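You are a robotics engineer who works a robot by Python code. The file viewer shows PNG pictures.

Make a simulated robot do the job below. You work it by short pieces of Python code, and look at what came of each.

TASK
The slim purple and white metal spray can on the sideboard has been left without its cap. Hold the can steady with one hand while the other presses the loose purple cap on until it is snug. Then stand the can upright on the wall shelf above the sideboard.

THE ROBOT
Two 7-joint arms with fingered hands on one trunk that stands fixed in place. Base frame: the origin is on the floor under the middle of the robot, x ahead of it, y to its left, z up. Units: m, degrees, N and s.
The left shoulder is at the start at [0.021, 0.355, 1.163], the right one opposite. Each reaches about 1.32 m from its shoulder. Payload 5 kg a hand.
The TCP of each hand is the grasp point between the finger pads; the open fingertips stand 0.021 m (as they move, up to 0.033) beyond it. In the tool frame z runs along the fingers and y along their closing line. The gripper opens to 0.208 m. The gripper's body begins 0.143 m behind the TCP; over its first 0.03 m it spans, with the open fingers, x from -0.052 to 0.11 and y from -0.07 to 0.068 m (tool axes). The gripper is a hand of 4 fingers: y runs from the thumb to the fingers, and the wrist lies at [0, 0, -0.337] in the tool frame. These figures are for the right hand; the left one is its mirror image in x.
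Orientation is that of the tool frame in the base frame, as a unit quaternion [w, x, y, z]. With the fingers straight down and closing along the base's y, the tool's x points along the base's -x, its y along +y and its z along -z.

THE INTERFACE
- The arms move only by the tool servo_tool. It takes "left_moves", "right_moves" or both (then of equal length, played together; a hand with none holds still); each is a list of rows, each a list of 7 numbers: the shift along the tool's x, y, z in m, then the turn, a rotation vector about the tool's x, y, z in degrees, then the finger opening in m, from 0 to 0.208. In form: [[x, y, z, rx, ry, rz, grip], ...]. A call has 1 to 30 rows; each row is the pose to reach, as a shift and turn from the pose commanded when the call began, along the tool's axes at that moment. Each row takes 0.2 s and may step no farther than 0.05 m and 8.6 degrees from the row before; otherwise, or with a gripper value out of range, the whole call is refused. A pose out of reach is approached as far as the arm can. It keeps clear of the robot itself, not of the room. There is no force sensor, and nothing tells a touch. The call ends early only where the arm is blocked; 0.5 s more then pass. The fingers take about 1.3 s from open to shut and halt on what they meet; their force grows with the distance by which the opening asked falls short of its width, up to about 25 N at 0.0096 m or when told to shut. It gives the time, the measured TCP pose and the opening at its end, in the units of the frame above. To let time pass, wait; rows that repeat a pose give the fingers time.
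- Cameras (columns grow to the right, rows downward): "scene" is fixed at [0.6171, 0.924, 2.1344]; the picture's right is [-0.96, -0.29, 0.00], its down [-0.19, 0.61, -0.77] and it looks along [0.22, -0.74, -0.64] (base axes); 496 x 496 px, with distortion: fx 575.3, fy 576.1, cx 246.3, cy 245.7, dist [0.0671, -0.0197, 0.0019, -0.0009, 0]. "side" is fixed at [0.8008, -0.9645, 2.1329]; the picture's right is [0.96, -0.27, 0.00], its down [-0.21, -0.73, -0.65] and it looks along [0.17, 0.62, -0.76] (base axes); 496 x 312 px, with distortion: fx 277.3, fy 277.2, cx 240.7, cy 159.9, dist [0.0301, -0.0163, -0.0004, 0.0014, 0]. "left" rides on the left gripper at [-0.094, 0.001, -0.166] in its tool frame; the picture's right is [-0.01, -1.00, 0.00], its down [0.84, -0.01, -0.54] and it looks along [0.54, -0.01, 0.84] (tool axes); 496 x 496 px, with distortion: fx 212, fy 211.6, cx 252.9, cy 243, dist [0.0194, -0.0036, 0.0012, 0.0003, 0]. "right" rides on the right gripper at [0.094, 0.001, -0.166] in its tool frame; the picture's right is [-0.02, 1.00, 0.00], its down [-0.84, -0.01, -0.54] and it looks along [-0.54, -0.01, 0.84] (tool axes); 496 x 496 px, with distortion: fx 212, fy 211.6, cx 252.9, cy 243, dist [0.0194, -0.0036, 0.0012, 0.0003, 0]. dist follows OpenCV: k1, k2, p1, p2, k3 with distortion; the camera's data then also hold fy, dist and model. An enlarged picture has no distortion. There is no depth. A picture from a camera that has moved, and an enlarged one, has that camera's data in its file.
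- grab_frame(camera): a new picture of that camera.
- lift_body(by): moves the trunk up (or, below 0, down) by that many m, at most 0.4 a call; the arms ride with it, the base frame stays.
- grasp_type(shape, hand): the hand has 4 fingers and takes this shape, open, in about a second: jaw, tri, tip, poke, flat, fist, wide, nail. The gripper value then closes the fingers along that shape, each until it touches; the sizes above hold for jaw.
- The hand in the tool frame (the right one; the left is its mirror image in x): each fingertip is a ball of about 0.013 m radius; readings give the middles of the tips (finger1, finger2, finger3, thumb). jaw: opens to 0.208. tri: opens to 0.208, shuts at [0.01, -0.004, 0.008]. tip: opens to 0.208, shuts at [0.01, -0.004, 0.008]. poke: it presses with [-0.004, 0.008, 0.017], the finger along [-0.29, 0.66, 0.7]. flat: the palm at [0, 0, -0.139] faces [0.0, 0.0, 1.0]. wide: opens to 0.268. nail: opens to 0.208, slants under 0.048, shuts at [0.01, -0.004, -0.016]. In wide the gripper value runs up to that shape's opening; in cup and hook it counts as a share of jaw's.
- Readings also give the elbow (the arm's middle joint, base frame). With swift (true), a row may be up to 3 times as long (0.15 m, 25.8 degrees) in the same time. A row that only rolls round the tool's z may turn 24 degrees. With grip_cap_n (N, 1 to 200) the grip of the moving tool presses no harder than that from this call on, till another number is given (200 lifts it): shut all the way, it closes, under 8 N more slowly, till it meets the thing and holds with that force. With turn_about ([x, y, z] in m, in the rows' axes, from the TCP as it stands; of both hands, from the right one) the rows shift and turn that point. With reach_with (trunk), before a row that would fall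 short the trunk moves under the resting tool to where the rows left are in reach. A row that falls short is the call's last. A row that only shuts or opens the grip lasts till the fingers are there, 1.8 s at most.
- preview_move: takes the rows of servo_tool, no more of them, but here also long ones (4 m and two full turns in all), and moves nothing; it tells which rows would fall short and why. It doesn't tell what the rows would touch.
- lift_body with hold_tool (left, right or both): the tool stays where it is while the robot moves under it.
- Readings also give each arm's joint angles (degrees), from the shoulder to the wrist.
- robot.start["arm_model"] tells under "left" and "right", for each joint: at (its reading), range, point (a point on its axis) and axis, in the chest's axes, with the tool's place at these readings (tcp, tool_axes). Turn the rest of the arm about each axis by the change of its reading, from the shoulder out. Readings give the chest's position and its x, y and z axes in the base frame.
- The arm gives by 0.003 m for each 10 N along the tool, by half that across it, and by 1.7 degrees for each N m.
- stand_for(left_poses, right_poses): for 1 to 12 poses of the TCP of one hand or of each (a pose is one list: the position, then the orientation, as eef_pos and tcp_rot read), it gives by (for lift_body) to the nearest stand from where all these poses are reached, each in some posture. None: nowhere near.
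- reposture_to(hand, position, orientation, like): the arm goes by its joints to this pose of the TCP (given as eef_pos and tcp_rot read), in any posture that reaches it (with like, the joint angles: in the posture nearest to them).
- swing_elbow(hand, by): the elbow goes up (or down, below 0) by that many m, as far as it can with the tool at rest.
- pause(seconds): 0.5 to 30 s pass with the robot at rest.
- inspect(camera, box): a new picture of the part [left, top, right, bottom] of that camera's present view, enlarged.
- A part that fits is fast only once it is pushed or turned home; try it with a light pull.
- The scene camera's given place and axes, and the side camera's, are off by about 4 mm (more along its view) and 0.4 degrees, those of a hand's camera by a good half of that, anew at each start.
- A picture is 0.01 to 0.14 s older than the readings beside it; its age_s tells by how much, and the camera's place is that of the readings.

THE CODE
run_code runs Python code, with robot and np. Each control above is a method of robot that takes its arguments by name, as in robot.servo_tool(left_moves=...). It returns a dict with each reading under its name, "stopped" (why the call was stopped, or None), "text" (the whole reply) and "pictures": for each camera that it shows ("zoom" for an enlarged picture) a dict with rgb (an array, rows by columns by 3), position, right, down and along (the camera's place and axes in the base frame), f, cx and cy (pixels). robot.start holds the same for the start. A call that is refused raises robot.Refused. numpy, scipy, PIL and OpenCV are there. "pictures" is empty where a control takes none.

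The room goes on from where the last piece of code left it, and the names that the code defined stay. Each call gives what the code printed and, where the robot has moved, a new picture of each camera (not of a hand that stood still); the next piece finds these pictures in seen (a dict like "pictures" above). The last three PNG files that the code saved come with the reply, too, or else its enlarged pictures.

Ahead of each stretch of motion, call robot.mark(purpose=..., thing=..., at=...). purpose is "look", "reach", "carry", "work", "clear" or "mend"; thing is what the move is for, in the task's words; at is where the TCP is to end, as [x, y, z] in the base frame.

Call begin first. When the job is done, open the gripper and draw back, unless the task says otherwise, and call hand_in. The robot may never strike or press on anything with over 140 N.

Request:
begin()

```text
The code runs in /workdir/runs/start0.
time: 0.0
left_eef_pos: [0.5233, 0.2296, 1.4699]
left_tcp_rot: [0.0, -0.016, 1.0, 0.0]
left_finger_gap: 0.2078
left_shape: jaw
left_fingertips: [[-0.029, 0.1167, 0.0082], [0.0289, 0.1174, 0.0085], [0.0295, -0.1164, 0.008], [-0.0284, -0.1162, 0.0078]]
left_joint angles: [152.7, 25.2, -108.2, 74.3, -37.9, 115.2, -36.3]
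left_elbow: [0.2526, 0.5412, 1.5792]
right_eef_pos: [0.5493, -0.1581, 1.5447]
right_tcp_rot: [0.001, -0.016, 1.0, 0.001]
right_finger_gap: 0.2079
right_shape: jaw
right_fingertips: [[0.0292, 0.1158, 0.0092], [-0.0287, 0.1157, 0.0095], [-0.0291, -0.1162, 0.0089], [0.029, -0.1169, 0.0083]]
right_joint angles: [165.1, 1.1, -146.7, 52.2, -10.0, 115.2, 116.1]
right_elbow: [0.1826, -0.341, 1.646]
trunk travel left (down, up): [-0.54, 0.081]
chest position: [0.0006, -0.0004, 1.1632]
chest axes: [[1.0, 0.0, -0.002], [0.0, 1.0, 0.0], [0.002, 0.0, 1.0]]
at 0 s; pictures: scene, right, left, side
```

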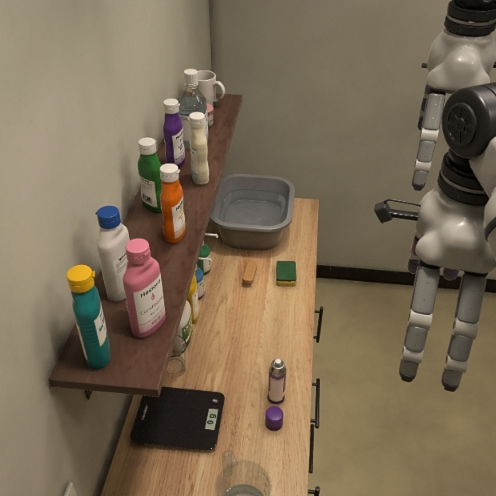

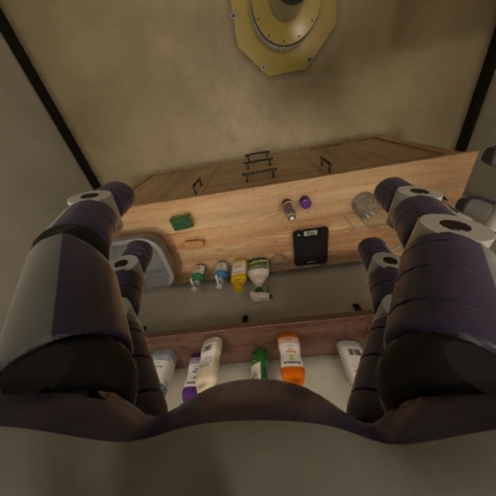

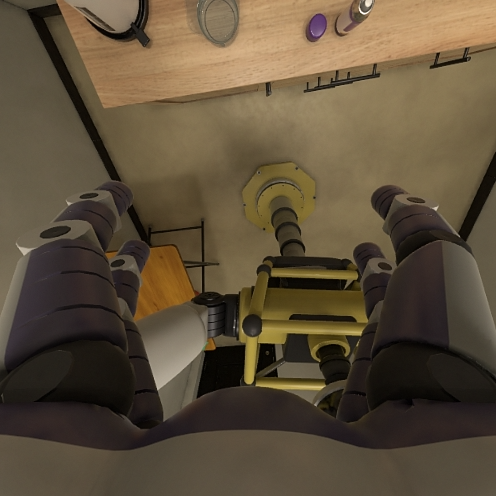

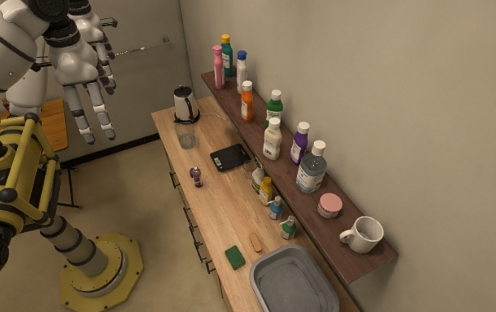

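```python
import numpy as np, json
from PIL import Image
s=robot.start
print(s.keys())
print(s['arm_model'])
for k,v in s['pictures'].items():
    print(k,{a:b for a,b in v.items() if a!='rgb'})
Z={}
def insp(cam,box,name):
    r=robot.inspect(camera=cam,box=box)
    p=r['pictures']['zoom']
    Z[name]=p
    Image.fromarray(p['rgb']).save(name+'.png')
    print(name,p['rgb'].shape,{a:b for a,b in p.items() if a!='rgb'})
    return p
insp('scene',[235,350,320,435],'sc_can')
insp('side',[170,150,225,205],'si_can')
insp('left',[295,0,385,70],'le_can')
```

```text
dict_keys(['stopped', 'text', 'time', 'left_eef_pos', 'left_tcp_rot', 'left_finger_gap', 'left_shape', 'left_fingertips', 'left_joint angles', 'left_elbow', 'right_eef_pos', 'right_tcp_rot', 'right_finger_gap', 'right_shape', 'right_fingertips', 'right_joint angles', 'right_elbow', 'trunk travel left (down, up)', 'chest position', 'chest axes', 'pictures', 'arm_model'])
{'left': {'at': [152.74, 25.24, -108.18, 74.26, -37.87, 115.16, -36.34], 'range': [[-66.0, 170.0], [-23.0, 147.0], [-147.0, 147.0], [2.0, 144.0], [-164.0, 164.0], [-115.0, 115.0], [-172.0, 172.0]], 'point': [[0.02, 0.2686, 0.0], [0.02, 0.3553, 0.0], [0.0834, 0.4205, 0.1229], [0.2484, 0.5407, 0.4178], [0.3425, 0.4575, 0.5087], [0.5209, 0.2299, 0.6454], [0.5211, 0.2298, 0.5904]], 'axis': [[0.0, -1.0, 0.0], [-0.8889, 0.0, 0.458], [-0.4143, -0.4264, -0.8041], [0.7837, 0.2822, -0.5534], [-0.5579, 0.7115, -0.4272], [0.7863, 0.6178, 0.0021], [-0.003, 0.0005, 1.0]], 'slides': [False, False, False, False, False, False, False], 'tcp': [0.5219, 0.2297, 0.3082], 'tool_axes': [[-0.9995, -0.0317, -0.003], [-0.0317, 0.9995, -0.0006], [0.003, -0.0005, -1.0]]}, 'right': {'at': [165.07, 1.07, -146.68, 52.23, -10.04, 115.16, 116.12], 'range': [[-66.0, 170.0], [-23.0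, 147.0], [-147.0, 147.0], [2.0, 144.0], [-164.0, 164.0], [-115.0, 115.0], [-172.0, 172.0]], 'point': [[0.02, -0.2686, 0.0], [0.02, -0.3553, 0.0], [0.0594, -0.3582, 0.1477], [0.1814, -0.3444, 0.4847], [0.2907, -0.2938, 0.5824], [0.5459, -0.1586, 0.7197], [0.5462, -0.1585, 0.6647]], 'axis': [[0.0, -1.0, 0.0], [0.9662, 0.0, -0.2576], [0.2576, -0.0186, 0.9661], [-0.5268, 0.8355, 0.1565], [0.7981, 0.4228, 0.4294], [-0.4677, 0.8839, -0.001], [0.0046, 0.0013, -1.0]], 'slides': [False, False, False, False, False, False, False], 'tcp': [0.5475, -0.1581, 0.3826], 'tool_axes': [[-0.9995, -0.0308, -0.0046], [-0.0308, 0.9995, 0.0012], [0.0046, 0.0013, -1.0]]}}
scene {'position': array([0.6171, 0.924 , 2.1344]), 'right': array([-0.9566, -0.2913,  0.    ]), 'down': array([-0.1863,  0.6116, -0.769 ]), 'along': array([ 0.224 , -0.7356, -0.6393]), 'f': 575.3, 'cx': 246.3, 'cy': 245.7, 'fy': 576.1, 'dist': array([ 0.0671, -0.0197,  0.0019, -0.0009,  0.    ]), 'model': 'radial', 'age_s': 0.045}
right {'position': array([ 0.4537, -0.1617,  1.7104]), 'right': array([-0.0147,  0.9999,  0.0033]), 'down': array([0.8408, 0.0106, 0.5412]), 'along': array([ 0.5411,  0.0107, -0.8409]), 'f': 212.0, 'cx': 252.9, 'cy': 243.0, 'fy': 211.6, 'dist': array([ 0.0194, -0.0036,  0.0012,  0.0003,  0.    ]), 'model': 'radial', 'age_s': 0.023}
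left {'position': array([0.6172, 0.2349, 1.6351]), 'right': array([ 4.530e-02, -9.989e-01, -8.000e-04]), 'down': array([-0.8415, -0.0386,  0.5389]), 'along': array([-0.5384, -0.0238, -0.8424]), 'f': 212.0, 'cx': 252.9, 'cy': 243.0, 'fy': 211.6, 'dist': array([ 0.0194, -0.0036,  0.0012,  0.0003,  0.    ]), 'model': 'radial', 'age_s': 0.051}
side {'position': array([ 0.8008, -0.9645,  2.1329]), 'right': array([ 0.963 , -0.2696,  0.    ]), 'down': array([-0.2052, -0.733 , -0.6485]), 'along': array([ 0.1748,  0.6245, -0.7612]), 'f': 277.3, 'cx': 240.7, 'cy': 159.9, 'fy': 277.2, 'dist': array([ 0.0301, -0.0163, -0.0004,  0.0014,  0.    ]), 'model': 'radial', 'age_s': 0.019}
sc_can (496, 496, 3) {'position': array([0.6171, 0.924 , 2.1344]), 'right': array([-0.9566, -0.2913,  0.    ]), 'down': array([-0.1863,  0.6116, -0.769 ]), 'along': array([ 0.224 , -0.7356, -0.6393]), 'f': 3368.3, 'cx': 65.6, 'cy': -604.5, 'age_s': 0.045}
si_can (312, 496, 3) {'position': array([ 0.8008, -0.9645,  2.1329]), 'right': array([ 0.963 , -0.2696,  0.    ]), 'down': array([-0.2052, -0.733 , -0.6485]), 'along': array([ 0.1748,  0.6245, -0.7612]), 'f': 1571.6, 'cx': 492.6, 'cy': 56.0, 'age_s': 0.019}
le_can (496, 496, 3) {'position': array([0.6172, 0.2349, 1.6351]), 'right': array([ 4.530e-02, -9.989e-01, -8.000e-04]), 'down': array([-0.8415, -0.0386,  0.5389]), 'along': array([-0.5384, -0.0238, -0.8424]), 'f': 1183.6, 'cx': -230.8, 'cy': 1386.6, 'age_s': 0.051}
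at 0 s; pictures: sc_can.png, si_can.png, le_can.png
```

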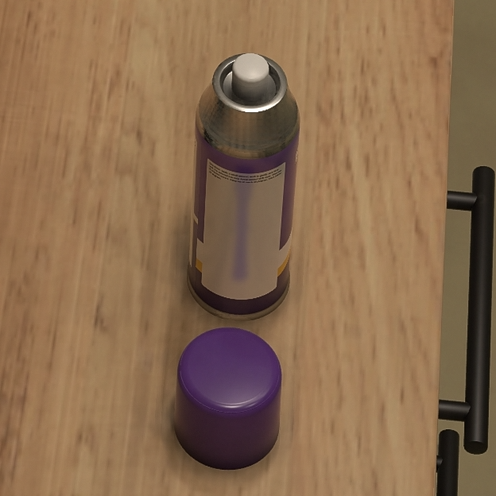

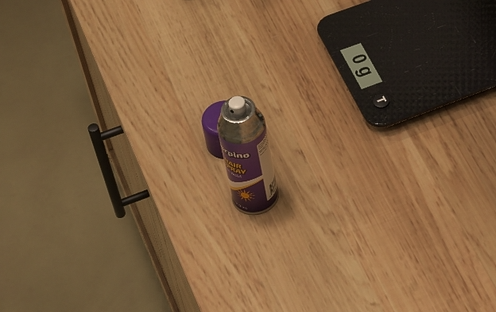

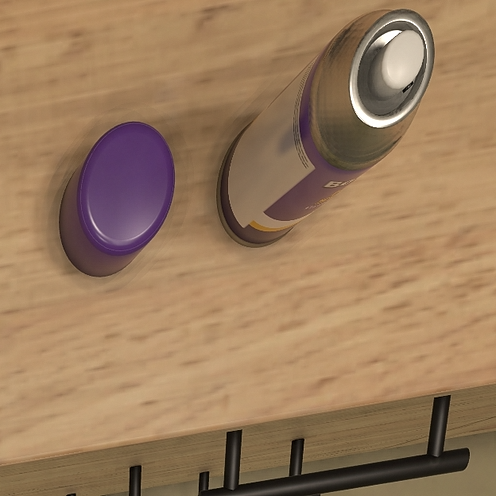

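```python
import cv2
def ray(p,u,v):
    if 'dist' in p and p['dist'] is not None:
        K=np.array([[p['f'],0,p['cx']],[0,p.get('fy',p['f']),p['cy']],[0,0,1]])
        x,y=cv2.undistortPoints(np.array([[[u,v]]],float),K,np.array(p['dist'],float))[0,0]
    else:
        x=(u-p['cx'])/p['f']; y=(v-p['cy'])/p['f']
    d=x*np.array(p['right'])+y*np.array(p['down'])+np.array(p['along'])
    return np.array(p['position']),d/np.linalg.norm(d)
def proj(p,X):
    X=np.atleast_2d(X)-p['position']
    R=np.array([p['right'],p['down'],p['along']])
    c=X@R.T
    if 'dist' in p and p['dist'] is not None:
        K=np.array([[p['f'],0,p['cx']],[0,p.get('fy',p['f']),p['cy']],[0,0,1]])
        return cv2.projectPoints(c,np.zeros(3),np.zeros(3),K,np.array(p['dist'],float))[0].reshape(-1,2)
    return np.c_[c[:,0]/c[:,2]*p['f']+p['cx'],c[:,1]/c[:,2]*p['f']+p['cy']]
def tri(*obs):
    A=np.zeros((3,3));b=np.zeros(3);rs=[]
    for p,u,v in obs:
        o,d=ray(p,u,v);M=np.eye(3)-np.outer(d,d);A+=M;b+=M@o;rs.append((o,M))
    X=np.linalg.solve(A,b)
    return X.round(4),[round(np.linalg.norm(M@(X-o)),4) for o,M in rs]
def onz(p,u,v,z):
    o,d=ray(p,u,v);return (o+d*(z-o[2])/d[2]).round(4)
print('nozzle',tri((Z['sc_can'],251,67),(Z['si_can'],236.5,102),(Z['le_can'],404,58)))
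print('cap top',tri((Z['sc_can'],229,369),(Z['le_can'],128,187)))
insp('right',[270,180,330,240],'ri_can')
insp('scene',[40,60,290,400],'sc_shelf')
insp('side',[190,20,410,290],'si_shelf')
```

```text
nozzle (array([ 0.8159, -0.0014,  0.9704]), [np.float64(0.0017), np.float64(0.0027), np.float64(0.0013)])
cap top (array([0.801 , 0.0737, 0.856 ]), [np.float64(0.0003), np.float64(0.0003)])
ri_can (496, 496, 3) {'position': array([ 0.4537, -0.1617,  1.7104]), 'right': array([-0.0147,  0.9999,  0.0033]), 'down': array([0.8408, 0.0106, 0.5412]), 'along': array([ 0.5411,  0.0107, -0.8409]), 'f': 1751.8, 'cx': -140.2, 'cy': 520.9, 'age_s': 0.023}
sc_shelf (496, 496, 3) {'position': array([0.6171, 0.924 , 2.1344]), 'right': array([-0.9566, -0.2913,  0.    ]), 'down': array([-0.1863,  0.6116, -0.769 ]), 'along': array([ 0.224 , -0.7356, -0.6393]), 'f': 845.0, 'cx': 364.8, 'cy': 271.0, 'age_s': 0.045}
si_shelf (312, 496, 3) {'position': array([ 0.8008, -0.9645,  2.1329]), 'right': array([ 0.963 , -0.2696,  0.    ]), 'down': array([-0.2052, -0.733 , -0.6485]), 'along': array([ 0.1748,  0.6245, -0.7612]), 'f': 321.9, 'cx': 201.7, 'cy': 161.2, 'age_s': 0.019}
at 0 s; pictures: ri_can.png, sc_shelf.png, si_shelf.png
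```

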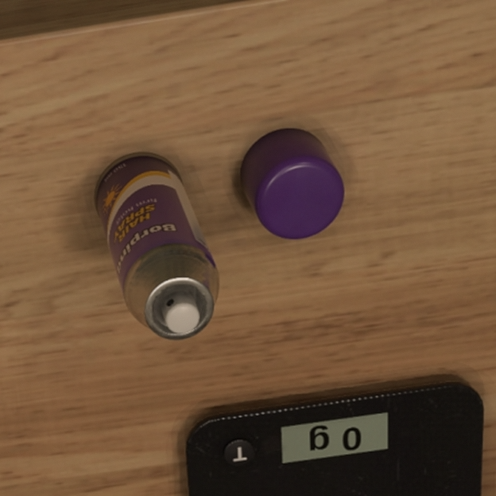

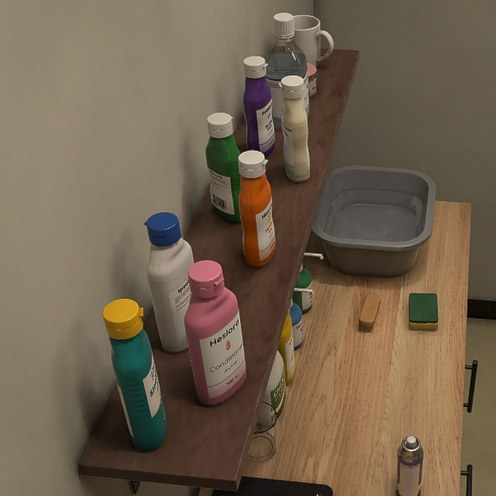

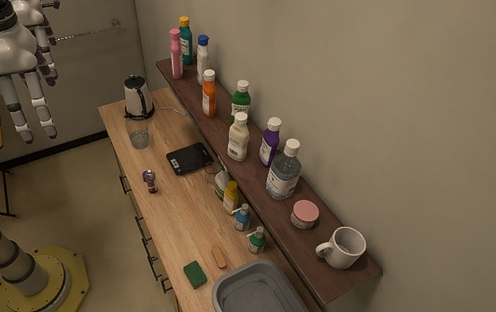

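```python
print('nozzle',tri((Z['sc_can'],251,67),(Z['si_can'],236.5,102),(Z['le_can'],404,58),(Z['ri_can'],183,317)))
print('cap top',tri((Z['sc_can'],229,369),(Z['le_can'],128,187),(Z['ri_can'],300,198)))
insp('scene',[40,200,240,400],'sc_sh1')
insp('scene',[110,60,300,250],'sc_sh2')
insp('side',[190,25,310,165],'si_sh1')
```

```text
nozzle (array([ 0.8157, -0.0018,  0.9698]), [np.float64(0.0015), np.float64(0.0031), np.float64(0.0009), np.float64(0.0011)])
cap top (array([0.8008, 0.0742, 0.8571]), [np.float64(0.0004), np.float64(0.0004), np.float64(0.0002)])
sc_sh1 (496, 496, 3) {'position': array([0.6171, 0.924 , 2.1344]), 'right': array([-0.9566, -0.2913,  0.    ]), 'down': array([-0.1863,  0.6116, -0.769 ]), 'along': array([ 0.224 , -0.7356, -0.6393]), 'f': 1435.9, 'cx': 510.8, 'cy': 113.8, 'age_s': 0.045}
sc_sh2 (496, 496, 3) {'position': array([0.6171, 0.924 , 2.1344]), 'right': array([-0.9566, -0.2913,  0.    ]), 'down': array([-0.1863,  0.6116, -0.769 ]), 'along': array([ 0.224 , -0.7356, -0.6393]), 'f': 1506.4, 'cx': 355.4, 'cy': 483.8, 'age_s': 0.045}
si_sh1 (312, 496, 3) {'position': array([ 0.8008, -0.9645,  2.1329]), 'right': array([ 0.963 , -0.2696,  0.    ]), 'down': array([-0.2052, -0.733 , -0.6485]), 'along': array([ 0.1748,  0.6245, -0.7612]), 'f': 620.8, 'cx': 227.2, 'cy': 300.0, 'age_s': 0.019}
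at 0 s; pictures: sc_sh1.png, sc_sh2.png, si_sh1.png
```

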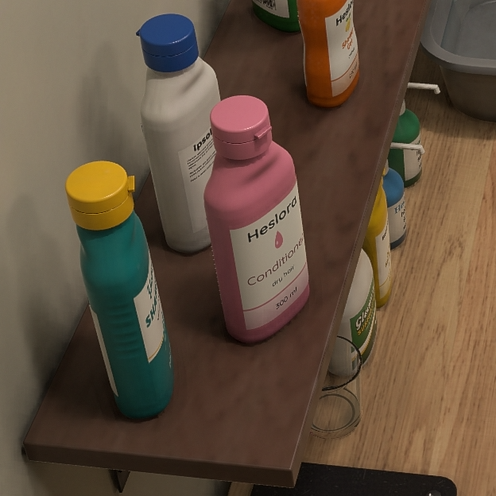

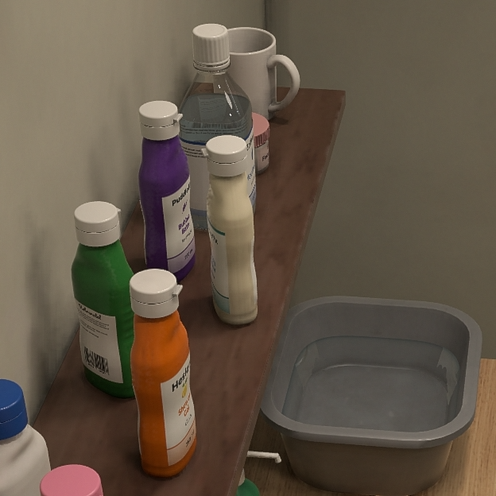

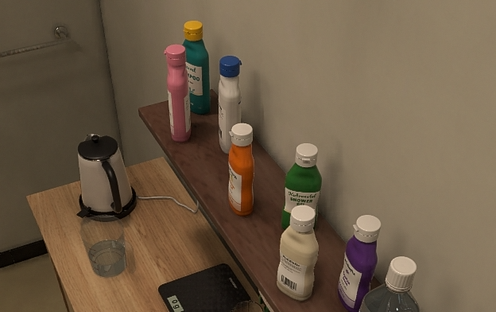

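```python
insp('side',[250,110,410,290],'si_sh2')
insp('right',[130,240,390,430],'ri_sh')
insp('side',[130,60,290,230],'si_top')
```

```text
si_sh2 (312, 496, 3) {'position': array([ 0.8008, -0.9645,  2.1329]), 'right': array([ 0.963 , -0.2696,  0.    ]), 'down': array([-0.2052, -0.733 , -0.6485]), 'along': array([ 0.1748,  0.6245, -0.7612]), 'f': 481.9, 'cx': 94.5, 'cy': 86.5, 'age_s': 0.019}
ri_sh (496, 496, 3) {'position': array([ 0.4537, -0.1617,  1.7104]), 'right': array([-0.0147,  0.9999,  0.0033]), 'down': array([0.8408, 0.0106, 0.5412]), 'along': array([ 0.5411,  0.0107, -0.8409]), 'f': 407.2, 'cx': 234.6, 'cy': 73.7, 'age_s': 0.023}
si_top (312, 496, 3) {'position': array([ 0.8008, -0.9645,  2.1329]), 'right': array([ 0.963 , -0.2696,  0.    ]), 'down': array([-0.2052, -0.733 , -0.6485]), 'along': array([ 0.1748,  0.6245, -0.7612]), 'f': 509.6, 'cx': 304.1, 'cy': 182.9, 'age_s': 0.019}
at 0 s; pictures: si_sh2.png, ri_sh.png, si_top.png
```

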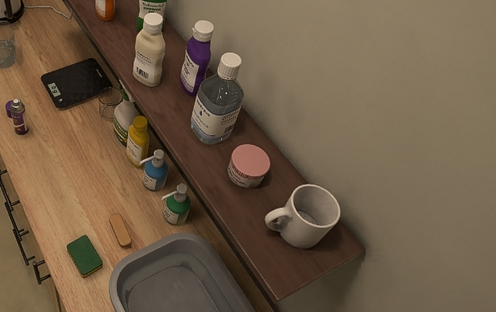

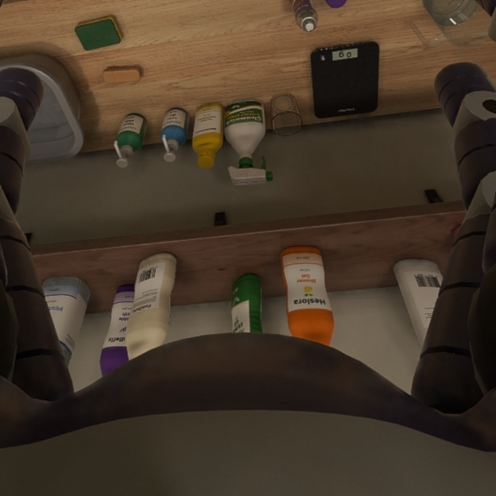

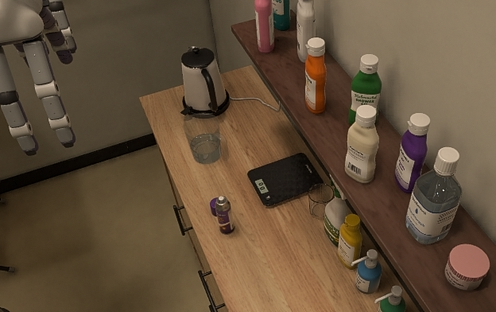

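```python
P0=s['pictures']
print('shelf front left corner',tri((Z['sc_sh1'],294,471),(Z['si_sh1'],138,109)))
print('shelf front right corner',tri((Z['sc_sh2'],345,91),(Z['si_sh2'],276,302)))
for n,o in dict(yellow=[(Z['sc_sh1'],97,181),(Z['si_sh1'],193,25)],pink=[(Z['sc_sh1'],239,114),(Z['si_sh1'],175,49)],blue=[(Z['sc_sh1'],167,29),(Z['si_sh1'],230,61)],
  orange=[(Z['sc_sh2'],153,281),(Z['si_sh1'],241,129)],green=[(Z['sc_sh2'],96,212),(Z['si_sh1'],307,150)],cream=[(Z['sc_sh2'],226,144),(Z['si_sh1'],303,213)],purple=[(Z['sc_sh2'],158,108),(Z['si_sh1'],368,223)],water=[(Z['sc_sh2'],210,31),(Z['si_sh1'],403,265)]).items():
    print(n,tri(*o))
print('board corner',tri((P0['scene'],319.5,199),(P0['right'],110,211)))
print('sponge',tri((P0['scene'],286,270),(P0['side'],235,256),(P0['right'],181,222)))
print('scale disp',tri((P0['scene'],212,418),(Z['ri_can'],334,438)))
```

```text
shelf front left corner (array([0.9484, 0.3731, 1.2867]), [np.float64(0.0024), np.float64(0.0024)])
shelf front right corner (array([ 1.1594, -0.8071,  1.2843]), [np.float64(0.0012), np.float64(0.0012)])
yellow (array([1.0852, 0.3324, 1.4941]), [np.float64(0.0021), np.float64(0.0021)])
pink (array([1.0251, 0.2417, 1.494 ]), [np.float64(0.002), np.float64(0.002)])
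blue (array([1.1209, 0.165 , 1.4934]), [np.float64(0.0023), np.float64(0.0023)])
orange (array([ 1.0849, -0.0375,  1.4737]), [np.float64(0.0017), np.float64(0.0017)])
green (array([ 1.1781, -0.1293,  1.4731]), [np.float64(0.0023), np.float64(0.0023)])
cream (array([ 1.1143, -0.2825,  1.4731]), [np.float64(0.0024), np.float64(0.0024)])
purple (array([ 1.2038, -0.3324,  1.474 ]), [np.float64(0.0019), np.float64(0.0019)])
water (array([ 1.1955, -0.4549,  1.5045]), [np.float64(0.0029), np.float64(0.0029)])
board corner (array([ 0.8295, -0.7182,  0.9593]), [np.float64(0.03), np.float64(0.03)])
sponge (array([ 0.9054, -0.4762,  0.8463]), [np.float64(0.0004), np.float64(0.006), np.float64(0.0058)])
scale disp (array([0.9543, 0.1214, 0.8381]), [np.float64(0.0006), np.float64(0.0006)])
at 0 s; pictures: none, as the robot has not moved
```

```python
from scipy.optimize import least_squares
from PIL import ImageDraw
def circ(c,r,n=72,ax=None):
    t=np.linspace(0,2*np.pi,n)
    return np.c_[c[0]+r*np.cos(t),c[1]+r*np.sin(t),np.full(n,c[2])]
def overlay(p,curves,scale=2,box=None):
    im=Image.fromarray(p['rgb']); 
    if box is None: box=(0,0,im.width,im.height)
    im=im.crop(box).resize(((box[2]-box[0])*scale,(box[3]-box[1])*scale),Image.BICUBIC)
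    d=ImageDraw.Draw(im)
    for c in curves:
        uv=(proj(p,c)+0.5-np.array(box[:2]))*scale-0.5
        d.line([tuple(x) for x in uv],fill=(0,255,0),width=1)
    return im
can=np.array([0.8157,-0.0018]);capc=np.array([0.8008,0.0742])
zt=0.817
cur=[circ([*can,zt],0.0228),circ([*can,0.935],0.0228),circ([*can,0.958],0.016),circ([*can,0.9698],0.0075),circ([*capc,zt],0.0235),circ([*capc,0.856],0.0225)]
for n in ['sc_can','le_can','ri_can']:
    overlay(Z[n],cur).save('o_'+n+'.png')
```

```text
at 0 s; pictures: o_sc_can.png, o_le_can.png, o_ri_can.png
```

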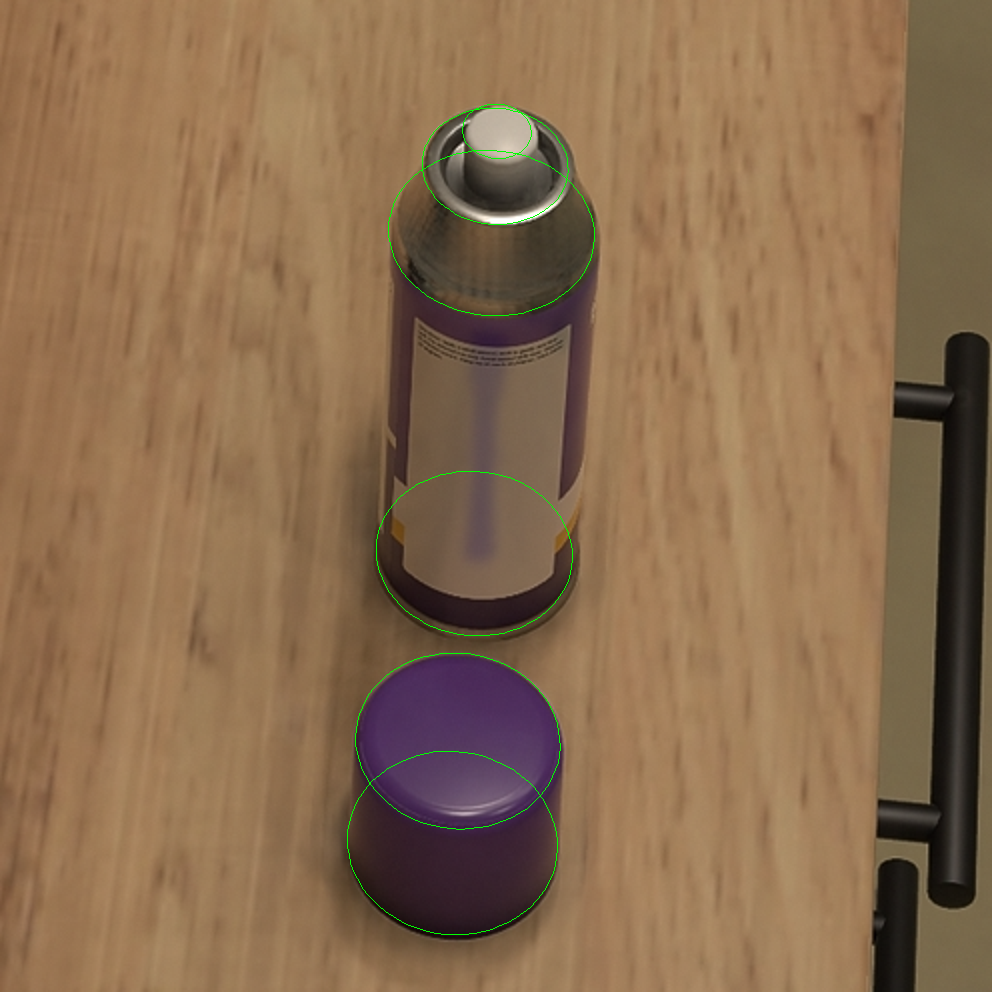

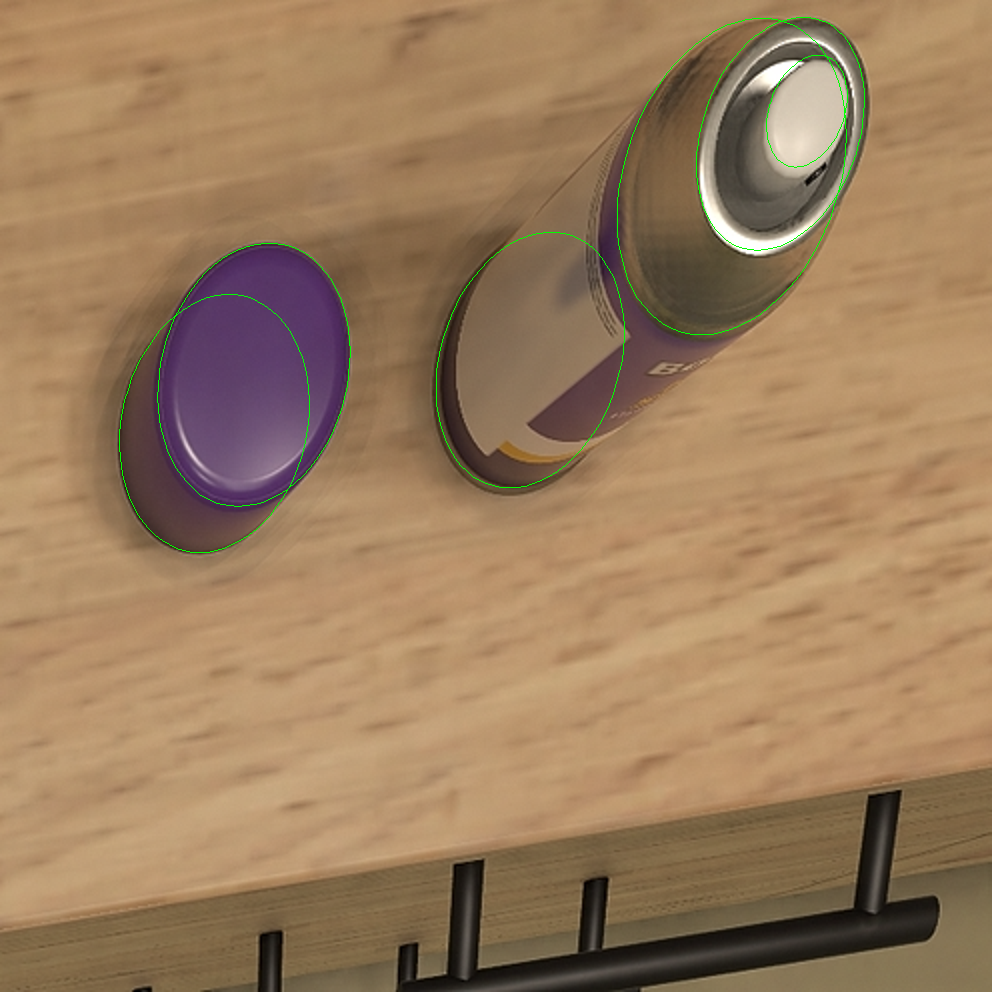

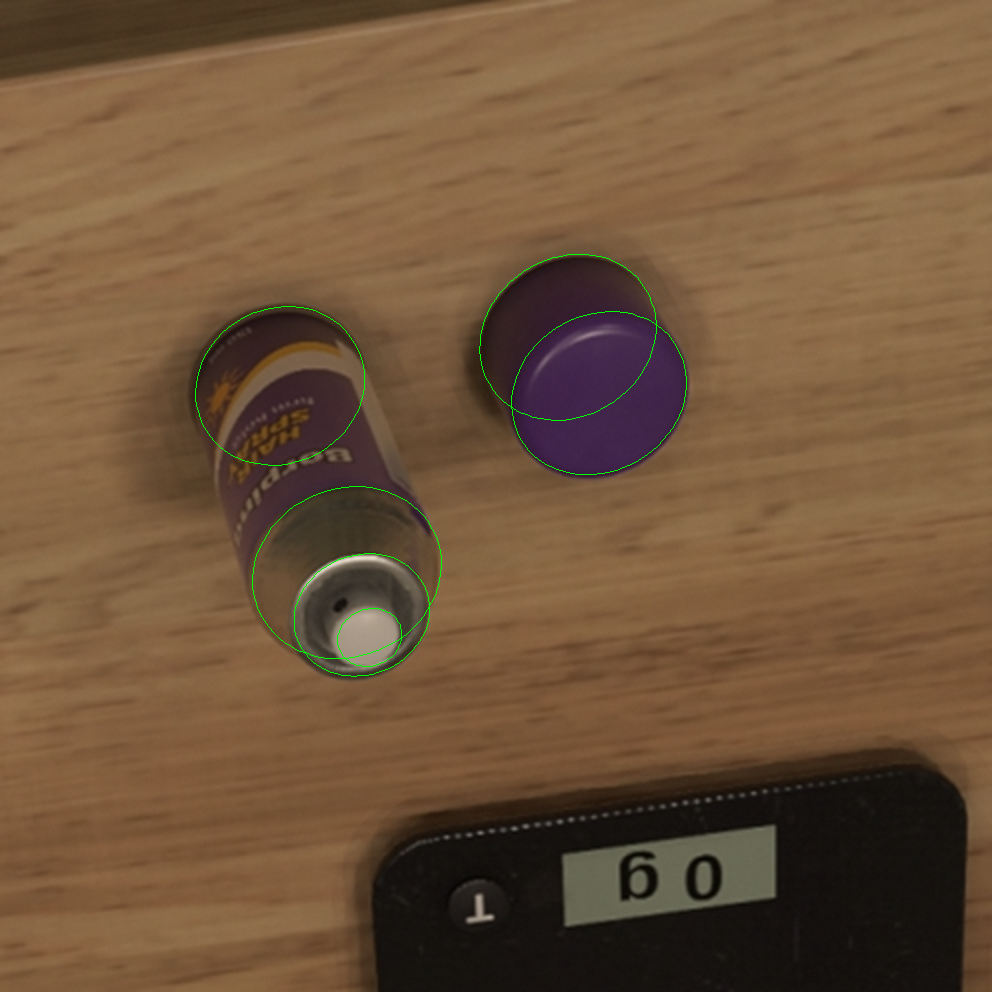

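```python
from scipy.spatial.transform import Rotation as Rot, Slerp
def q2R(q): return Rot.from_quat([q[1],q[2],q[3],q[0]])
def R2q(R):
    q=R.as_quat(); return [float(q[3]),float(q[0]),float(q[1]),float(q[2])]
def Rxz(x,z):
    z=np.array(z,float);z/=np.linalg.norm(z);x=np.array(x,float);x-=z*(x@z);x/=np.linalg.norm(x)
    return Rot.from_matrix(np.c_[x,np.cross(z,x),z])
def hdir(a): a=np.radians(a); return np.array([np.cos(a),np.sin(a),0])
cmd={h:[np.array(s[h+'_eef_pos'],float),q2R(s[h+'_tcp_rot']),0.208] for h in ('left','right')}
def rows_of(h,poses):
    p0,R0,_=cmd[h]
    return [[*map(float,R0.inv().apply(p-p0)),*map(float,(R0.inv()*R).as_rotvec(degrees=True)),float(g)] for p,R,g in poses]
def steps(h,poses):
    pp=[cmd[h]]+list(poses)
    return max(np.linalg.norm(b[0]-a[0]) for a,b in zip(pp,pp[1:])),max(np.degrees((a[1].inv()*b[1]).magnitude()) for a,b in zip(pp,pp[1:]))
last=s
def show(r):
    for h in ('left','right'):
        p=np.array(r[h+'_eef_pos']);R=q2R(r[h+'_tcp_rot'])
        print(h,p,'err',((p-cmd[h][0])*1000).round(1),'rot err',(R*cmd[h][1].inv()).as_rotvec(degrees=True).round(2),'gap',r[h+'_finger_gap'])
        print('   tips',r[h+'_fingertips'],'\n   q',r[h+'_joint angles'],'elbow',r[h+'_elbow'])
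    print('t',r['time'],'stopped',r['stopped'],'chest',r['chest position'])
def go(left=None,right=None,**kw):
    global last
    a={}
    if left is not None: a['left_moves']=rows_of('left',left)
    if right is not None: a['right_moves']=rows_of('right',right)
    r=robot.servo_tool(**a,**kw)
    if left is not None: cmd['left']=list(left[-1])
    if right is not None: cmd['right']=list(right[-1])
    last=r;show(r)
    if r['stopped']: print(r['text'])
    return r
def prev(left=None,right=None):
    a={}
    if left is not None: a['left_moves']=rows_of('left',left);print('L steps',steps('left',left))
    if right is not None: a['right_moves']=rows_of('right',right);print('R steps',steps('right',right))
    r=robot.preview_move(**a);print(r['text']);return r
def ease(n,a=0.25):
    t=np.arange(1,n+1)/n
    v=1/(1-a)
    return np.where(t<a,v*t*t/(2*a),np.where(t>1-a,1-v*(1-t)**2/(2*a),v*(t-a/2)))
def bez(P,t):
    P=[np.array(p,float) for p in P]
    while len(P)>1: P=[a+(b-a)*t for a,b in zip(P,P[1:])]
    return P[0]
def bez_arc(P,ts):
    u=np.linspace(0,1,400);X=np.array([bez(P,t) for t in u]);L=np.r_[0,np.cumsum(np.linalg.norm(np.diff(X,axis=0),axis=1))]
    return [bez(P,np.interp(t*L[-1],L,u)) for t in ts]
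def slerp(A,B,t): return A*Rot.from_rotvec((A.inv()*B).as_rotvec()*t)
print('edge',onz(Z['le_can'],0,465,0.817),onz(Z['le_can'],495,384,0.817),onz(Z['sc_can'],455,0,0.817),onz(Z['sc_can'],435,495,0.817))
print('glass',onz(Z['si_top'],206,154,0.817),onz(P0['left'],220,25,0.817))
can=np.array([0.8153,-0.0020]);capc=np.array([0.8008,0.0742])
RL=Rxz(hdir(-79),[0,0,-1])
psi=18
RR=Rxz([0,0,1],hdir(psi))
N=28
ts=ease(N,0.15)
pL=np.array([*capc,0.93]); 
Lp=[(p,slerp(cmd['left'][1],RL,min(1,t/0.8)),0.208+(0.06-0.208)*min(1,t/0.7)) for p,t in zip(bez_arc([cmd['left'][0],[0.70,0.13,1.30],[*capc,1.2],pL],ts),ts)]
pR=np.array([*can,0.885])-0.16*hdir(psi)
def swingtwist(A,B,sign):
    za,zb=A.apply([0,0,1]),B.apply([0,0,1]);ax=np.cross(za,zb);an=np.arccos(za@zb);ax/=np.linalg.norm(ax)
    S=Rot.from_rotvec(ax*an);tw=((S*A).inv()*B).as_rotvec()[2]
    if np.sign(tw)!=sign: tw+=sign*2*np.pi
    print('swing',np.degrees(an),'twist',np.degrees(tw))
    return lambda t: Rot.from_rotvec(ax*an*t)*A*Rot.from_rotvec([0,0,tw*t])
for sg in (-1,1):
    f=swingtwist(cmd['right'][1],RR,sg)
    Rp=[(p,f(t),0.208+(0.10-0.208)*t) for p,t in zip(bez_arc([cmd['right'][0],[0.62,-0.2,1.1],pR],ts),ts)]
    r=prev(Lp,Rp)
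print(r.keys())
```

```text
edge [0.6986 0.1127 0.817 ] [ 0.7445 -0.1452  0.817 ] [ 0.7526 -0.1938  0.817 ] [0.7033 0.0837 0.817 ]
glass [0.8027 0.3397 0.817 ] [0.8    0.3341 0.817 ]
swing 89.85682016021983 twist -196.242459994269
L steps (np.float64(0.02753252223851678), np.float64(5.208334636934336))
R steps (np.float64(0.02902143523622793), np.float64(9.067399239125452))
right hand would fall short: row 18, 19, 20, 21, 22, 23, 24 (row 18: joint 4 at its end (1 is at the shoulder); short by 0.019 m and 7.0 degrees; another posture of the arm reaches the last pose; with reach_with the robot looks for a place from which the rows are in reach)
left fingertips at the last pose, as now bent (base frame): [[0.681, 0.08, 0.922], [0.692, 0.023, 0.922], [0.921, 0.068, 0.922], [0.91, 0.125, 0.922]]
right fingertips at the last pose, as now bent (base frame): [[0.707, -0.16, 0.914], [0.707, -0.16, 0.856], [0.636, 0.061, 0.855], [0.635, 0.062, 0.913]]
swing 89.85682016021983 twist 163.757540005731
L steps (np.float64(0.02753252223851678), np.float64(5.208334636934336))
R steps (np.float64(0.02902143523622793), np.float64(7.847258600541051))
right hand would fall short: row 8, 9, 10, 11, 12, 13, 14, 15, 16, 17, 18, 19, 20, 21, 22, 23, 24, 25, 26, 27, 28 (row 8: joint 1, 7 at its end (1 is at the shoulder); short by 0.013 m and 4.0 degrees; another posture of the arm reaches the last pose; with reach_with the robot looks for a place from which the rows are in reach)
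left fingertips at the last pose, as now bent (base frame): [[0.681, 0.08, 0.922], [0.692, 0.023, 0.922], [0.921, 0.068, 0.922], [0.91, 0.125, 0.922]]
right fingertips at the last pose, as now bent (base frame): [[0.707, -0.16, 0.914], [0.707, -0.16, 0.856], [0.636, 0.061, 0.855], [0.635, 0.062, 0.913]]
dict_keys(['stopped', 'text', 'right hand would fall short', 'left fingertips at the last pose, as now bent (base frame)', 'right fingertips at the last pose, as now bent (base frame)', 'pictures'])
at 0 s; pictures: scene, side
```

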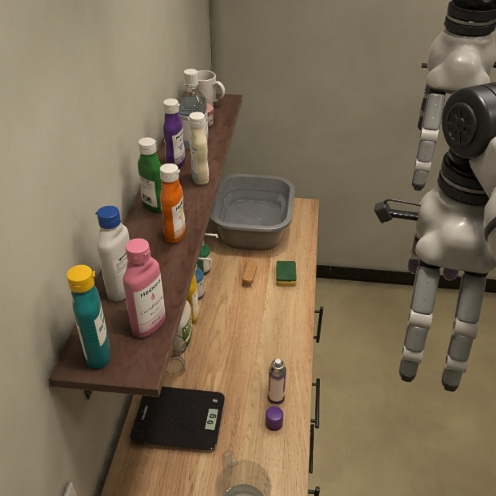

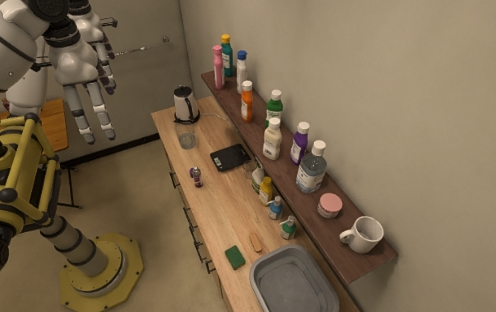

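```python
AM=s['arm_model']
CH=np.array(s['chest position']);CR=np.array(s['chest axes']).T
def fk(h,q):
    m=AM[h];R=np.eye(3);t=np.zeros(3);pts=[];axs=[]
    for a,p,ax,qq in zip(m['at'],m['point'],m['axis'],q):
        p=np.array(p);ax=np.array(ax);ax=ax/np.linalg.norm(ax)
        pts.append(R@p+t);axs.append(R@ax)
        Ri=Rot.from_rotvec(ax*np.radians(qq-a)).as_matrix()
        t=t+R@(p-Ri@p);R=R@Ri
    tcp=R@np.array(m['tcp'])+t
    T=R@np.array(m['tool_axes']).T
    return CH+CR@tcp,Rot.from_matrix(CR@T),np.array(pts)@CR.T+CH,np.array(axs)@CR.T
def ik(h,q0,p,R,w=0.002):
    rg=np.array(AM[h]['range']);q0=np.clip(q0,rg[:,0]+.01,rg[:,1]-.01)
    def f(q):
        a,b,_,_=fk(h,q)
        return np.r_[(a-p)*1000,(b*R.inv()).as_rotvec(degrees=True)*5,(q-q0)*0.05,w*100*((q-rg.mean(1))/(rg[:,1]-rg[:,0])*2)**3*3]
    o=least_squares(f,q0,bounds=(rg[:,0],rg[:,1]))
    return o.x,np.linalg.norm(o.fun[:6])
def sim(h,poses,q=None,every=3):
    q=np.array(last[h+'_joint angles'] if q is None else q,float)
    for i,(p,R,g) in enumerate(poses):
        q,e=ik(h,q,p,R)
        if i%every==0 or i==len(poses)-1:
            pts=fk(h,q)[2];print(i+1,p.round(3),q.round(0),round(e,1),'elb',pts[3].round(2),'wr',pts[5].round(2))
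    return q
def swingtwist(A,B,sign):
    za,zb=A.apply([0,0,1]),B.apply([0,0,1]);ax=np.cross(za,zb);an=np.arccos(za@zb);ax/=np.linalg.norm(ax)
    S=Rot.from_rotvec(ax*an);tw=((S*A).inv()*B).as_rotvec()[2]
    if np.sign(tw)!=sign: tw+=sign*2*np.pi
    return lambda t,u: Rot.from_rotvec(ax*an*t)*A*Rot.from_rotvec([0,0,tw*u])
N=30
ts=ease(N,0.1)
psi=22
RR=Rxz([0,0,1],hdir(psi))
pR=np.array([*can,0.885])-0.13*hdir(psi)
f=swingtwist(cmd['right'][1],RR,-1)
Rp=[(p,f(t**1.3,t),0.208+(0.10-0.208)*t) for p,t in zip(bez_arc([cmd['right'][0],[0.70,-0.2,1.3],[0.70,-0.16,0.95],pR],ts),ts)]
Lp=[(p,slerp(cmd['left'][1],RL,min(1,t/0.8)),0.208+(0.06-0.208)*min(1,t/0.7)) for p,t in zip(bez_arc([cmd['left'][0],[0.70,0.13,1.30],[*capc,1.2],pL],ts),ts)]
qR=sim('right',Rp);qL=sim('left',Lp)
r=prev(Lp,Rp)
```

```text
1 [ 0.552 -0.159  1.541] [ 165.    2. -145.   53.  -12.  115.  116.] 0.0 elb [ 0.19 -0.35  1.65] wr [ 0.55 -0.16  1.88]
4 [ 0.581 -0.166  1.487] [ 163.    9. -137.   64.  -20.  104.  104.] 0.0 elb [ 0.19 -0.41  1.64] wr [ 0.56 -0.18  1.82]
7 [ 0.613 -0.172  1.415] [ 161.   19. -130.   79.  -31.   90.   89.] 0.0 elb [ 0.2  -0.49  1.62] wr [ 0.55 -0.2   1.75]
10 [ 0.639 -0.174  1.34 ] [ 158.   27. -124.   94.  -43.   77.   76.] 0.0 elb [ 0.22 -0.56  1.59] wr [ 0.53 -0.22  1.66]
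13 [ 0.659 -0.172  1.263] [ 154.   35. -121.  108.  -59.   64.   65.] 0.0 elb [ 0.23 -0.62  1.55] wr [ 0.5  -0.24  1.56]
16 [ 0.675 -0.166  1.185] [ 149.   40. -122.  122.  -81.   53.   60.] 0.0 elb [ 0.25 -0.66  1.51] wr [ 0.47 -0.25  1.44]
19 [ 0.686 -0.154  1.107] [ 141.   42. -124.  133. -115.   48.   63.] 0.0 elb [ 0.29 -0.68  1.46] wr [ 0.44 -0.25  1.32]
22 [ 0.693 -0.136  1.03 ] [ 127.   42. -126.  140. -152.   57.   63.] 0.0 elb [ 0.36 -0.67  1.38] wr [ 0.41 -0.25  1.18]
25 [ 0.696 -0.108  0.956] [   3.  -20.   -4.  139. -164.   73.  -93.] 29.5 elb [ 0.08 -0.18  0.69] wr [ 0.4  -0.27  1.02]
28 [ 0.695 -0.065  0.895] [ -11.  -22.  -12.  132. -164.   44. -121.] 0.0 elb [-0.03 -0.16  0.69] wr [ 0.38 -0.19  0.91]
30 [ 0.695 -0.051  0.885] [ -12.  -17.  -15.  129. -164.   36. -123.] 0.0 elb [-0.04 -0.19  0.68] wr [ 0.38 -0.18  0.88]
1 [0.526 0.228 1.467] [ 153.   25. -108.   74.  -38.  115.  -36.] 0.0 elb [0.25 0.54 1.58] wr [0.53 0.23 1.8 ]
4 [0.564 0.207 1.431] [ 151.   23. -111.   74.  -39.  110.  -27.] 0.0 elb [0.27 0.52 1.58] wr [0.56 0.21 1.77]
7 [0.612 0.18  1.383] [ 148.   20. -115.   73.  -39.  105.  -15.] 0.0 elb [0.3  0.5  1.57] wr [0.61 0.18 1.72]
10 [0.658 0.154 1.333] [ 144.   17. -118.   72.  -40.  101.   -3.] 0.0 elb [0.33 0.47 1.56] wr [0.66 0.15 1.67]
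13 [0.701 0.13  1.279] [ 141.   13. -120.   70.  -40.   96.   10.] 0.0 elb [0.36 0.44 1.54] wr [0.7  0.13 1.62]
16 [0.738 0.109 1.22 ] [ 137.   11. -123.   68.  -41.   92.   22.] 0.0 elb [0.38 0.42 1.52] wr [0.74 0.11 1.56]
19 [0.767 0.093 1.156] [ 133.    9. -125.   67.  -41.   87.   36.] 0.0 elb [0.41 0.4  1.49] wr [0.77 0.09 1.49]
22 [0.786 0.082 1.087] [ 129.    7. -127.   68.  -42.   82.   50.] 0.0 elb [0.43 0.39 1.47] wr [0.79 0.08 1.42]
25 [0.797 0.076 1.015] [ 125.    7. -128.   70.  -45.   77.   56.] 0.0 elb [0.45 0.39 1.43] wr [0.8  0.08 1.35]
28 [0.801 0.074 0.946] [ 121.    7. -128.   72.  -49.   72.   58.] 0.0 elb [0.47 0.39 1.4 ] wr [0.8  0.07 1.28]
30 [0.801 0.074 0.93 ] [ 119.    8. -128.   72.  -50.   72.   59.] 0.0 elb [0.48 0.39 1.39] wr [0.8  0.07 1.27]
L steps (np.float64(0.024269338975987105), np.float64(4.591050531816193))
R steps (np.float64(0.02649457565529057), np.float64(8.534822034644499))
right hand would fall short: row 24, 25, 26 (row 24: joint 5 at its end (1 is at the shoulder); short by 0.017 m and 6.0 degrees; another posture of the arm reaches the last pose; with reach_with the robot looks for a place from which the rows are in reach)
left fingertips at the last pose, as now bent (base frame): [[0.681, 0.08, 0.922], [0.692, 0.023, 0.922], [0.921, 0.068, 0.922], [0.91, 0.125, 0.922]]
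right fingertips at the last pose, as now bent (base frame): [[0.746, -0.156, 0.914], [0.746, -0.156, 0.856], [0.66, 0.06, 0.855], [0.658, 0.06, 0.913]]
at 0 s; pictures: scene, side
```

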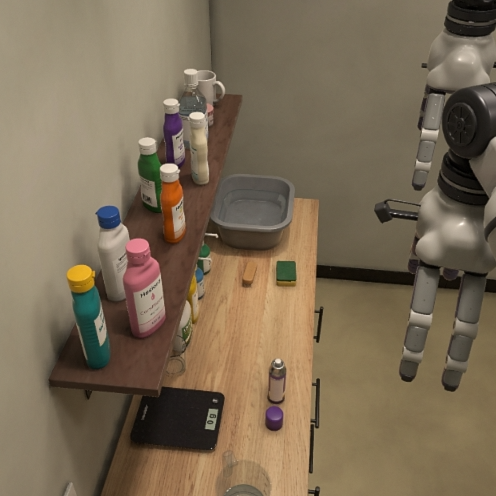

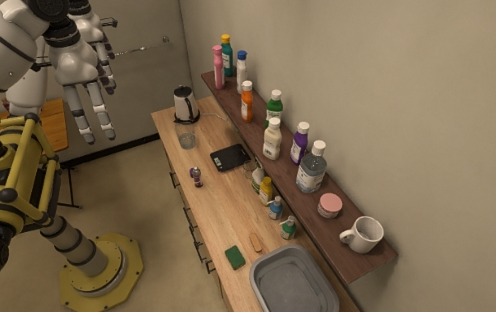

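```python
rng=np.random.default_rng(0)
def ik_all(h,p,R,n=40):
    rg=np.array(AM[h]['range']);out=[]
    for i in range(n):
        q,e=ik(h,rg[:,0]+rng.random(7)*(rg[:,1]-rg[:,0]),p,R)
        if e<1: out.append(q)
    out.sort(key=lambda q:(q[5]>0,q[0]))
    for q in out: print(q.round(0),'elb',fk(h,q)[2][3].round(2))
    return out
pG=np.array([*can,0.875])
o=ik_all('right',pG,RR,30)
print()
pS=np.array([1.061,0.0835,1.346])
o=ik_all('right',pS,Rxz([0,0,1],hdir(12)),30)
```

```text
[  1. -23. -11. 113.  16. -33.  54.] elb [ 0.07 -0.15  0.7 ]
[  1. -23. -11. 113.  16. -33.  54.] elb [ 0.07 -0.15  0.7 ]
[  3. -17. -15. 113.  11. -32.  65.] elb [ 0.08 -0.19  0.68]
[  3. -14. -17. 113.   7. -31.  71.] elb [ 0.08 -0.22  0.68]
[ 45.  29. -74. 113. -34. -54. 172.] elb [ 0.36 -0.58  0.85]
[  63.   31.  -94.  113.  -33.  -62. -172.] elb [ 0.42 -0.59  0.95]
[  73.   29. -106.  113.  -31.  -68. -163.] elb [ 0.46 -0.58  1.02]
[   1.  -23.  -11.  113. -164.   33. -126.] elb [ 0.07 -0.15  0.7 ]
[   1.  -23.  -11.  113. -164.   33. -127.] elb [ 0.07 -0.15  0.7 ]
[   1.  -23.  -11.  113. -164.   33. -126.] elb [ 0.07 -0.15  0.7 ]
[   1.  -23.  -11.  113. -164.   33. -126.] elb [ 0.07 -0.15  0.7 ]
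[   1.  -22.  -11.  113. -164.   33. -126.] elb [ 0.07 -0.15  0.7 ]
[   1.  -22.  -11.  113. -164.   33. -125.] elb [ 0.07 -0.15  0.7 ]
[   1.  -22.  -11.  113. -164.   33. -125.] elb [ 0.07 -0.16  0.7 ]
[ 12.   4. -32. 113. 164.  33. -66.] elb [ 0.16 -0.38  0.67]
[ 12.   5. -32. 113. 164.  33. -66.] elb [ 0.16 -0.38  0.67]
[ 37.  27. -64. 113. 147.  49. -17.] elb [ 0.32 -0.55  0.8 ]
[  88.   23. -124.  113.  154.   75.   32.] elb [ 0.5  -0.53  1.13]
[  95.   19. -132.  113.  157.   79.   40.] elb [ 0.51 -0.49  1.18]

[ 65. -23. -14.  75. -18. -55. 104.] elb [ 0.46 -0.15  1.  ]
[ 65. -23. -14.  75. -18. -55. 104.] elb [ 0.46 -0.15  1.  ]
[ 65. -23. -14.  75. -18. -55. 104.] elb [ 0.46 -0.15  1.  ]
[ 65. -23. -14.  75. -18. -55. 104.] elb [ 0.46 -0.15  1.  ]
[ 65. -23. -14.  75. -18. -55. 104.] elb [ 0.46 -0.15  1.  ]
[ 74.  -5. -40.  75.  -5. -59. 129.] elb [ 0.51 -0.28  1.05]
[ 88.   6. -65.  75.   7. -59. 152.] elb [ 0.53 -0.37  1.16]
[ 95.   8. -76.  75.  12. -57. 161.] elb [ 0.53 -0.39  1.22]
[104.   9. -89.  75.  17. -55. 172.] elb [ 0.51 -0.4   1.28]
[104.   9. -89.  75.  17. -55. 172.] elb [ 0.51 -0.4   1.28]
[ 134.   -4. -138.   75.   32.  -40. -144.] elb [ 0.41 -0.29  1.49]
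[ 65. -23. -14.  75. 162.  54. -76.] elb [ 0.46 -0.15  1.  ]
[ 65. -23. -14.  75. 162.  55. -76.] elb [ 0.46 -0.15  1.  ]
[ 65. -23. -14.  75. 162.  55. -76.] elb [ 0.46 -0.15  1.  ]
[ 66. -20. -19.  75. 164.  56. -71.] elb [ 0.47 -0.17  1.  ]
[ 66. -19. -19.  75. 164.  56. -71.] elb [ 0.47 -0.18  1.  ]
[ 66. -19. -19.  75. 164.  56. -71.] elb [ 0.47 -0.18  1.  ]
[ 102.    9.  -86.   75. -164.   56.  -10.] elb [ 0.52 -0.4   1.27]
[ 105.    9.  -91.   75. -162.   55.   -7.] elb [ 0.51 -0.4   1.29]
[ 114.    8. -105.   75. -157.   51.    5.] elb [ 0.49 -0.39  1.36]
[ 120.    6. -114.   75. -154.   48.   13.] elb [ 0.47 -0.37  1.41]
[ 122.    5. -118.   75. -153.   47.   16.] elb [ 0.46 -0.37  1.42]
at 0 s; pictures: none, as the robot has not moved
```

```python
psi=22
RR=Rxz([0,0,1],hdir(psi))
pR=np.array([*can,0.885])-0.13*hdir(psi)
qT,e=ik('right',np.array([8,10,-35,128,-18,-35,115.]),pR,RR,w=0);print(qT.round(0),e)
q0=np.array(s['right_joint angles'])
for t in np.linspace(0,1,11):
    p,R,pts,_=fk('right',q0+(qT-q0)*t);print(round(t,1),p.round(3),'z',R.apply([0,0,1]).round(2),'x',R.apply([1,0,0]).round(2),'elb',pts[3].round(2),'wr',pts[5].round(2))
print(robot.stand_for(right_poses=[[*map(float,pR),*R2q(RR)],[*map(float,pG),*R2q(RR)],[*map(float,pS),*R2q(Rxz([0,0,1],hdir(12)))]])['text'])
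```

```text
[  1.  12. -33. 129. -19. -37. 116.] 0.0032465722609226087
0.0 [ 0.549 -0.159  1.545] z [ 0.  0. -1.] x [-1.   -0.03 -0.  ] elb [ 0.18 -0.35  1.65] wr [ 0.55 -0.16  1.88]
0.1 [ 0.635 -0.04   1.349] z [-0.16  0.14 -0.98] x [-0.97 -0.22  0.13] elb [ 0.31 -0.35  1.58] wr [ 0.69 -0.09  1.68]
0.2 [0.627 0.088 1.175] z [-0.34  0.31 -0.89] x [-0.9  -0.37  0.22] elb [ 0.41 -0.35  1.49] wr [ 0.74 -0.02  1.47]
0.3 [0.559 0.209 1.063] z [-0.5   0.51 -0.7 ] x [-0.84 -0.47  0.27] elb [ 0.49 -0.36  1.37] wr [0.73 0.04 1.3 ]
0.4 [0.477 0.308 1.03 ] z [-0.59  0.69 -0.42] x [-0.81 -0.51  0.3 ] elb [ 0.53 -0.37  1.24] wr [0.68 0.08 1.17]
0.5 [0.428 0.37  1.06 ] z [-0.54  0.83 -0.09] x [-0.8  -0.48  0.35] elb [ 0.53 -0.38  1.1 ] wr [0.61 0.09 1.09]
0.6 [0.44  0.384 1.114] z [-0.34  0.91  0.22] x [-0.79 -0.41  0.46] elb [ 0.49 -0.39  0.97] wr [0.56 0.08 1.04]
0.7 [0.509 0.344 1.146] z [-0.01  0.91  0.42] x [-0.73 -0.29  0.61] elb [ 0.42 -0.4   0.85] wr [0.51 0.04 1.  ]
0.8 [0.605 0.252 1.12 ] z [0.38 0.81 0.45] x [-0.58 -0.17  0.8 ] elb [ 0.32 -0.41  0.75] wr [ 0.48 -0.02  0.97]
0.9 [0.681 0.116 1.026] z [0.72 0.63 0.3 ] x [-0.33 -0.07  0.94] elb [ 0.2  -0.42  0.69] wr [ 0.44 -0.1   0.93]
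1.0 [ 0.695 -0.051  0.885] z [ 0.93  0.37 -0.  ] x [0. 0. 1.] elb [ 0.06 -0.44  0.66] wr [ 0.38 -0.18  0.89]
by: 0.0
at 0 s; pictures: scene, side
```

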